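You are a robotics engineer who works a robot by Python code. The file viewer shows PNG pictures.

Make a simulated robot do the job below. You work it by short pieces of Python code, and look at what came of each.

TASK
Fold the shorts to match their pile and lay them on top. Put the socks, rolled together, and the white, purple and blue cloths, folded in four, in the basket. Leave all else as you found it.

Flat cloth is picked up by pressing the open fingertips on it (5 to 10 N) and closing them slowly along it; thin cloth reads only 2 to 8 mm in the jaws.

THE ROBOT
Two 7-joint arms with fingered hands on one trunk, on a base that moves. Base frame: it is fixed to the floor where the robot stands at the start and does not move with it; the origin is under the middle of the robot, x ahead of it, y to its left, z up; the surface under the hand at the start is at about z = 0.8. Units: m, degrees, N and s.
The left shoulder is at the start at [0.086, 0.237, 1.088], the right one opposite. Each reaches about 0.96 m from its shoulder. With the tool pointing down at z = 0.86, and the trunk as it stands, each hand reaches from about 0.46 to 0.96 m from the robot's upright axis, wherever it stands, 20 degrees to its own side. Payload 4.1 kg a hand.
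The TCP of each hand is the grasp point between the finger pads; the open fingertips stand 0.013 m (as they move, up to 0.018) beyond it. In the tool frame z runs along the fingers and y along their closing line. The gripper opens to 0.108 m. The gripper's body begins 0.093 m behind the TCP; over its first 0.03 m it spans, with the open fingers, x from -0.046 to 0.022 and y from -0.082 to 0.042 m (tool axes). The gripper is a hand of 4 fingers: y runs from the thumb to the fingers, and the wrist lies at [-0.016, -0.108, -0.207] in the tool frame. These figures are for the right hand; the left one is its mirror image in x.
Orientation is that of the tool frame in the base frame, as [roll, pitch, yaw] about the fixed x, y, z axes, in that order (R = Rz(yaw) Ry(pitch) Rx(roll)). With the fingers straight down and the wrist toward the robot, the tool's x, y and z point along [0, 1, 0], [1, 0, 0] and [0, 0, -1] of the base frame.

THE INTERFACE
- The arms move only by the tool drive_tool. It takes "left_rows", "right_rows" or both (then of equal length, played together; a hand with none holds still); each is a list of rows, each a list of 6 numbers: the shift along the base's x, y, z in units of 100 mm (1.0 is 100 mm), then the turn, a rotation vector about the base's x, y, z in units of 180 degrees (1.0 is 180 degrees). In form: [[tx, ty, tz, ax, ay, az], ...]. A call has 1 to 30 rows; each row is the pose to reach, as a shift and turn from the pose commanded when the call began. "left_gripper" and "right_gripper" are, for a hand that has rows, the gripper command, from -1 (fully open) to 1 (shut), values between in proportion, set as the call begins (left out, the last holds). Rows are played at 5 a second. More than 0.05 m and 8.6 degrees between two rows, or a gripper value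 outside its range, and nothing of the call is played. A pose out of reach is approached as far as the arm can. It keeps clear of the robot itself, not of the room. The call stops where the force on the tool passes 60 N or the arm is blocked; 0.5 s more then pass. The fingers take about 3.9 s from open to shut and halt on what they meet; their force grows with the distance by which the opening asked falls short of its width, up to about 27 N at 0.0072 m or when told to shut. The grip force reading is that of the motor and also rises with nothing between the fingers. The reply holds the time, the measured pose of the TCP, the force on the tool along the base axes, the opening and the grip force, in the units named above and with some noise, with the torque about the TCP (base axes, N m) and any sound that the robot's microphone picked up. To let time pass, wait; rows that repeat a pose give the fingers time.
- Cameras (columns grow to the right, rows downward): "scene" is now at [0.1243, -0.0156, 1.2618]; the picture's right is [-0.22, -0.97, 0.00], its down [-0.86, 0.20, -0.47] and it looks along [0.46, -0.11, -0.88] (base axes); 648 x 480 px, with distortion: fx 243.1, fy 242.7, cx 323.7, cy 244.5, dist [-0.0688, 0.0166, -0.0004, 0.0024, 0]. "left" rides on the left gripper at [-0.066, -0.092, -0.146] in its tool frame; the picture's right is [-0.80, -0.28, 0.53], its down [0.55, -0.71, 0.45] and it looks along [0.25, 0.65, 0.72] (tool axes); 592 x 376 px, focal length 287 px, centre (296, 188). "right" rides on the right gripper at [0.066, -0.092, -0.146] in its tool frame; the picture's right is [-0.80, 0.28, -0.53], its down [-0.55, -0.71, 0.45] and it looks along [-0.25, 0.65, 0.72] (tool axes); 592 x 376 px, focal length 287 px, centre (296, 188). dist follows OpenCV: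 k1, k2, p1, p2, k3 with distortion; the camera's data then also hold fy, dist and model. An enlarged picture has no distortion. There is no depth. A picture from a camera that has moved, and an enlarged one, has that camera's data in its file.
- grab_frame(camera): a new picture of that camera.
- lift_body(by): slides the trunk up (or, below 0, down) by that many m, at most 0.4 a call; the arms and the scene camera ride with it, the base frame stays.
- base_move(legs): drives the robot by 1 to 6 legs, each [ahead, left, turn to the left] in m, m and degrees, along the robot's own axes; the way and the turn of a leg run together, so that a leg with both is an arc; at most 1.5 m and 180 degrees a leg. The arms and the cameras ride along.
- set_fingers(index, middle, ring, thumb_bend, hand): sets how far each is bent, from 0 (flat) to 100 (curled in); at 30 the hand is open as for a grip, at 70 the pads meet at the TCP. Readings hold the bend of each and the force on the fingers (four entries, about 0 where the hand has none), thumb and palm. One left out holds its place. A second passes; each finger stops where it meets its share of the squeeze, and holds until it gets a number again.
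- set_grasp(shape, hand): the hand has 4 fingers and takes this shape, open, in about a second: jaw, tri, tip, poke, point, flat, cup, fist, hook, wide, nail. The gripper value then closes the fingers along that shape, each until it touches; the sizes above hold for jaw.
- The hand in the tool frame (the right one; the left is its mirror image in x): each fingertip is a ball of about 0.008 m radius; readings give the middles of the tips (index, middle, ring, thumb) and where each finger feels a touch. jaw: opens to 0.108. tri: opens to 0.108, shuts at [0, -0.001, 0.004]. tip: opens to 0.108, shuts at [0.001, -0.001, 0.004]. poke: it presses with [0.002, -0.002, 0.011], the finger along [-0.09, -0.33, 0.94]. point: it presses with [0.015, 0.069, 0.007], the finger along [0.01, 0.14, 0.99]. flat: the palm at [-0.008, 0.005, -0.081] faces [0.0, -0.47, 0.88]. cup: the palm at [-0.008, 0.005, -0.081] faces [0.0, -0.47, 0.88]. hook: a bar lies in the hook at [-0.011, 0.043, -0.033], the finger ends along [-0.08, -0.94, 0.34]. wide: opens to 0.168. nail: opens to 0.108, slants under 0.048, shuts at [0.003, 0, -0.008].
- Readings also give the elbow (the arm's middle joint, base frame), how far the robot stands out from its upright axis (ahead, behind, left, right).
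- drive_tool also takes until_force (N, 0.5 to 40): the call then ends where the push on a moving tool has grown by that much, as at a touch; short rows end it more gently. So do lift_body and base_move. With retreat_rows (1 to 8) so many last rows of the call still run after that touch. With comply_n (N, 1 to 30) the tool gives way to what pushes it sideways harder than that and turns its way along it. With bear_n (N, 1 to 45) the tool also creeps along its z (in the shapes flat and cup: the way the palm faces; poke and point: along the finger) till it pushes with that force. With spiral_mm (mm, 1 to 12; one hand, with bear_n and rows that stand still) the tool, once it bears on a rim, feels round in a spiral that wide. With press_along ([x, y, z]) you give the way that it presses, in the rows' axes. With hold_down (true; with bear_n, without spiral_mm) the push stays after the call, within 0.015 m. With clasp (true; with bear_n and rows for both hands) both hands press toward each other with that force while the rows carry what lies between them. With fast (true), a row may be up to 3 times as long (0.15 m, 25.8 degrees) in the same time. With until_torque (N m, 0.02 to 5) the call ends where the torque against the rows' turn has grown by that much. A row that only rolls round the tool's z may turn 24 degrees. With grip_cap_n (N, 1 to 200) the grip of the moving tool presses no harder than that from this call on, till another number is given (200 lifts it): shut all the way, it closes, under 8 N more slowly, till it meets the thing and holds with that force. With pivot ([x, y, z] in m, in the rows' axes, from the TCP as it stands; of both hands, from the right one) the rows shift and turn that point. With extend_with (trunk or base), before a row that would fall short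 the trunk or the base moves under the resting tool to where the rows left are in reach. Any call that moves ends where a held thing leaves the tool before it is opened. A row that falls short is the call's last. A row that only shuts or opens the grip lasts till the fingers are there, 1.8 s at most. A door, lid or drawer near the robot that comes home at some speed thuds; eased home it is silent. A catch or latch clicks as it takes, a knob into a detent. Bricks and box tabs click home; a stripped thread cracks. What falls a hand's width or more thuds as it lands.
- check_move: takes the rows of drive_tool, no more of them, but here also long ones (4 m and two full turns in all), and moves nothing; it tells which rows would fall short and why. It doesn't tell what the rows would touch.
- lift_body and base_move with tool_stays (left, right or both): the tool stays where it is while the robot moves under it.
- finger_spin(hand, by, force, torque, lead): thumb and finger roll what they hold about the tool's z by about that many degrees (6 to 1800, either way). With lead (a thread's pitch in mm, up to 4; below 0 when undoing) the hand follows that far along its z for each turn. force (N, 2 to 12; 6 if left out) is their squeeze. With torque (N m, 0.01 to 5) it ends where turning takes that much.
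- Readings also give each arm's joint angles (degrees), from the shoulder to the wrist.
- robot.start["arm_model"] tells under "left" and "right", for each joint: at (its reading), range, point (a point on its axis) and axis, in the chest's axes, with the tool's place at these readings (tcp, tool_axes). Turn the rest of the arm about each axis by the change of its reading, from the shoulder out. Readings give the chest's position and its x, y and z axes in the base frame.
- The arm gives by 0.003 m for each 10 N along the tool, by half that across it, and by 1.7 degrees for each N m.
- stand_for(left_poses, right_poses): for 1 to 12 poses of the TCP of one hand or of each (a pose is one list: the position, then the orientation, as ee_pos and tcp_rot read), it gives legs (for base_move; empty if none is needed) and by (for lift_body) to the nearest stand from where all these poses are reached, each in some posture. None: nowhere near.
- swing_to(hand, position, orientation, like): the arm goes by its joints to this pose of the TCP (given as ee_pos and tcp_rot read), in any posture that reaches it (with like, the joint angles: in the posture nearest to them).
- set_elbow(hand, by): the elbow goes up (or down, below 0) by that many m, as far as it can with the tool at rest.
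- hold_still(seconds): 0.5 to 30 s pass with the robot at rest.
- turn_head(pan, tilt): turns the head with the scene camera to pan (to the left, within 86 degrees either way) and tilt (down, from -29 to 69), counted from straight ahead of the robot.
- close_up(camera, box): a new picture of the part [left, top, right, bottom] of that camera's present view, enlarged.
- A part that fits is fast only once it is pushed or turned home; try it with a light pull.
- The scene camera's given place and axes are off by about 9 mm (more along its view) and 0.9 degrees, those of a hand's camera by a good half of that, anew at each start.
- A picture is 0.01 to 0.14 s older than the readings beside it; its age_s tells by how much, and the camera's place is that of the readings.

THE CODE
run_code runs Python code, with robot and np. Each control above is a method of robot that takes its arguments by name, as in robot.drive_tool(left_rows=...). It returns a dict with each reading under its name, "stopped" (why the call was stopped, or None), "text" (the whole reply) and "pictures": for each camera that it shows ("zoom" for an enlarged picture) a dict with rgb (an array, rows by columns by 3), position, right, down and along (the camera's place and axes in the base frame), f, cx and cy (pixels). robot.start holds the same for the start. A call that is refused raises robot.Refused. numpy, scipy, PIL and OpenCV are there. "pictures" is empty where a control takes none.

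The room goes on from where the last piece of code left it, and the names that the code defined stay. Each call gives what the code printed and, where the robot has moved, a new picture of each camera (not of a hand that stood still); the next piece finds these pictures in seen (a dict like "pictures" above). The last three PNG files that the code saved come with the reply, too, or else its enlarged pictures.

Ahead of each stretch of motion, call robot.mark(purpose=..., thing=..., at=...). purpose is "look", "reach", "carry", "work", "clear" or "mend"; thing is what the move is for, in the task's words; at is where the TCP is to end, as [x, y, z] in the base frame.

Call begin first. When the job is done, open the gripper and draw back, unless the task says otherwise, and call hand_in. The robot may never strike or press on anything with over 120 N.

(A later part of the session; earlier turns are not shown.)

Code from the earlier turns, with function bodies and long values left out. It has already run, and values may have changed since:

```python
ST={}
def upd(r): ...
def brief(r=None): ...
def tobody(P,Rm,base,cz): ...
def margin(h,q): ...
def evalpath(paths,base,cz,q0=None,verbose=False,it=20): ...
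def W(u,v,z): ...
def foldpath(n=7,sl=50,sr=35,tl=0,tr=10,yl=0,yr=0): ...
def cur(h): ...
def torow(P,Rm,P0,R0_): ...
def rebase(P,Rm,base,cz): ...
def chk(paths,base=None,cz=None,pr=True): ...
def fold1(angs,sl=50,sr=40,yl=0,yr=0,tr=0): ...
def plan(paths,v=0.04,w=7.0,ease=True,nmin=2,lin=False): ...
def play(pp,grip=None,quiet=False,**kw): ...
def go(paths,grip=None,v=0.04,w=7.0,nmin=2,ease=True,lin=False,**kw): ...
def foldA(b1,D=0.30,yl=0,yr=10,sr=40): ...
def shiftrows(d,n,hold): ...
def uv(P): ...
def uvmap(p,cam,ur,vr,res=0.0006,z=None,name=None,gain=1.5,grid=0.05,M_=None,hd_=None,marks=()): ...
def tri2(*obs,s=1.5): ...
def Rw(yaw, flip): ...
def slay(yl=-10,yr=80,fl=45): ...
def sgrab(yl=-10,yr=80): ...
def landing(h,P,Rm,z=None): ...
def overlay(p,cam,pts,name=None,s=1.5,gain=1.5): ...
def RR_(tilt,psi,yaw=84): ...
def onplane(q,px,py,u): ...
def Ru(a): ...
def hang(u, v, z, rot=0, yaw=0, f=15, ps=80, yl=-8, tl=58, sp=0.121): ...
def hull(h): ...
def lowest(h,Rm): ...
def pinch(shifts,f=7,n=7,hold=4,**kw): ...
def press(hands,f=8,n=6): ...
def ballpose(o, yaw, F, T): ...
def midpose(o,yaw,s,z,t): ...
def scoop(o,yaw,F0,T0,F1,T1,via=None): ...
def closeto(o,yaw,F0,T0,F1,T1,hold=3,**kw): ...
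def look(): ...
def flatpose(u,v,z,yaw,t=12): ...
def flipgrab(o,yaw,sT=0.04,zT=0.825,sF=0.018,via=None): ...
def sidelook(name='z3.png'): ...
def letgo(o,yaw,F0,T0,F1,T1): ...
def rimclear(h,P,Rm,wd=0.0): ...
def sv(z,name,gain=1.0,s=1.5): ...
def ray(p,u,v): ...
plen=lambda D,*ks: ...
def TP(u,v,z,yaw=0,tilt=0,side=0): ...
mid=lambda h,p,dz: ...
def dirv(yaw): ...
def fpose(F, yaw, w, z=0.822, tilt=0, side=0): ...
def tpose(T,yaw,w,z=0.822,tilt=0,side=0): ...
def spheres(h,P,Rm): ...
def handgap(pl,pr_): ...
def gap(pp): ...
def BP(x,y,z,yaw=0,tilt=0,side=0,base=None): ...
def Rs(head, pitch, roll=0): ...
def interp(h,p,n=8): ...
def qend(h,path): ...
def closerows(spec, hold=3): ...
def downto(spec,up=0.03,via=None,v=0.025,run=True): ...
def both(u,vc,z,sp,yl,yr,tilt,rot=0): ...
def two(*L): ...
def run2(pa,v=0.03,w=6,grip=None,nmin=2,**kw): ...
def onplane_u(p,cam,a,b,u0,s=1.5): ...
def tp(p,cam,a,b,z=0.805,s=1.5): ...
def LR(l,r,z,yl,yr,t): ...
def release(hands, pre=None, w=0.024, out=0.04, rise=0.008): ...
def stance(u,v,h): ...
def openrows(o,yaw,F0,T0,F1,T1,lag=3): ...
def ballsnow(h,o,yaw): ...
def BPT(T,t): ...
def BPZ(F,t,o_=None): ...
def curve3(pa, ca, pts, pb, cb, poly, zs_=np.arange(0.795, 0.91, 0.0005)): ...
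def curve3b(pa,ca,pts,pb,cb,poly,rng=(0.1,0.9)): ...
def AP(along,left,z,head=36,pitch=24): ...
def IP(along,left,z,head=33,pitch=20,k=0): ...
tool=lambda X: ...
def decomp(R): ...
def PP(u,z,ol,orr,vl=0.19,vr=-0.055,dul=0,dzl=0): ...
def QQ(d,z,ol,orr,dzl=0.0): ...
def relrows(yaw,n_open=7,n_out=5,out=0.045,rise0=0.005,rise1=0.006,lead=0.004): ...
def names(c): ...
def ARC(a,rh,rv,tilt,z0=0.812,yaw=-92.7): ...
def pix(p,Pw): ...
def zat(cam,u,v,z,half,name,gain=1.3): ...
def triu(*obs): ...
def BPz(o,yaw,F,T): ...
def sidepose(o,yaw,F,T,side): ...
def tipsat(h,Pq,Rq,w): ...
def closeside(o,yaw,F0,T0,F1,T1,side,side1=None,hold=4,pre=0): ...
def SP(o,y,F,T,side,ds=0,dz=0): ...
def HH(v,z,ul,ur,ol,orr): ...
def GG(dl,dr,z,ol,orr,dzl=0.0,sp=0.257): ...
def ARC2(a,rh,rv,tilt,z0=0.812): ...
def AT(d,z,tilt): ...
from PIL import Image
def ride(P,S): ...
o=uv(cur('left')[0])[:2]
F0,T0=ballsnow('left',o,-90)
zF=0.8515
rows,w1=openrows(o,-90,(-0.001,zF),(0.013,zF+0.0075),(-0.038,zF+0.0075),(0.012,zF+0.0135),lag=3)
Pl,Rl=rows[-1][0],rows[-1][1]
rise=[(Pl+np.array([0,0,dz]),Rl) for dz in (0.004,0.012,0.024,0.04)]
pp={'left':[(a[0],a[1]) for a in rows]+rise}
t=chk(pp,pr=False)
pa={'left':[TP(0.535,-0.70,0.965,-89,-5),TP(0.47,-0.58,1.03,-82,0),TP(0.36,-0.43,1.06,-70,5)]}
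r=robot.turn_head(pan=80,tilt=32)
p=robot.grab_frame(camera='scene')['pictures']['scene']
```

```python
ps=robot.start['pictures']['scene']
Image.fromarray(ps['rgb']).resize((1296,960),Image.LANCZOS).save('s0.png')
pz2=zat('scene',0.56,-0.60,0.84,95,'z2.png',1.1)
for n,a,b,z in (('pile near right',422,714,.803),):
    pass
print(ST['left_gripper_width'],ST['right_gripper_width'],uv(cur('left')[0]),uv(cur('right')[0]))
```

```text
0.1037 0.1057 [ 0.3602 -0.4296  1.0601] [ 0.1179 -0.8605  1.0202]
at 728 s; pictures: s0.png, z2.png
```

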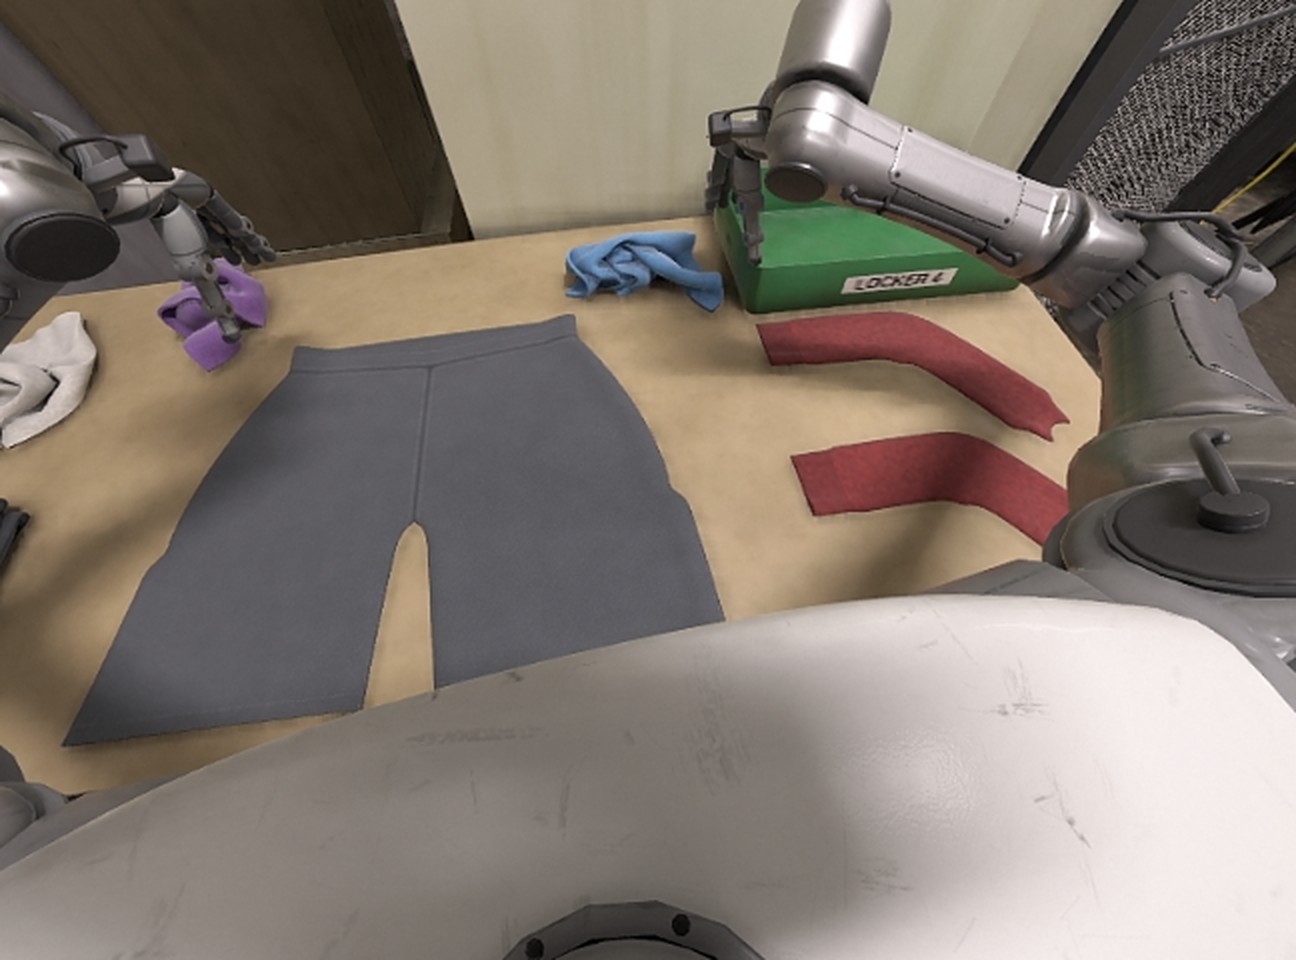

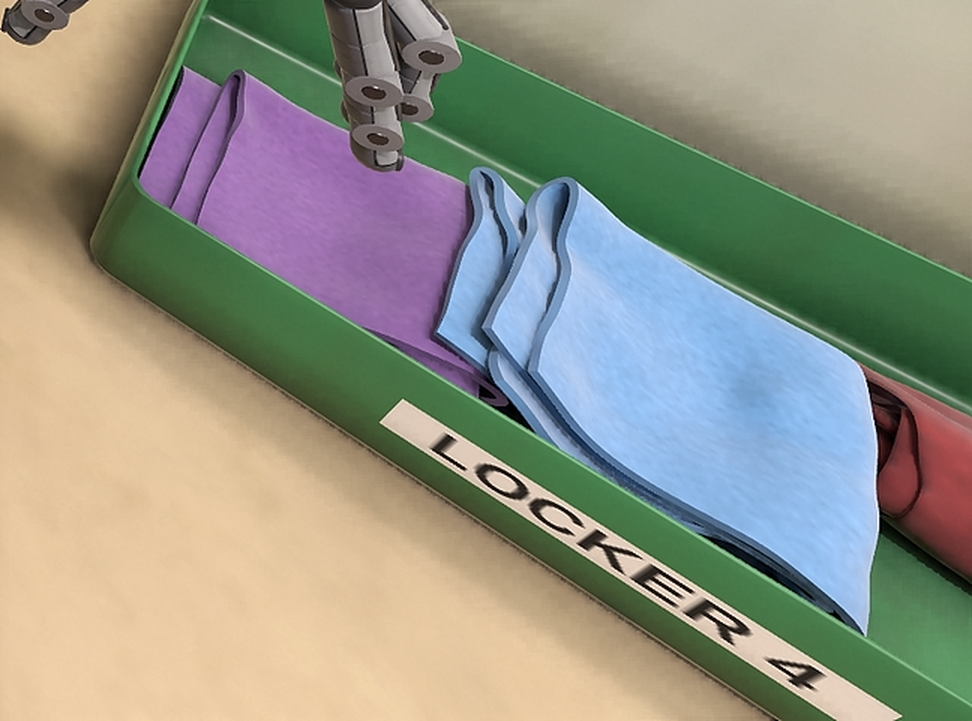

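Request:
hand_in()

```text
Handed in.
```

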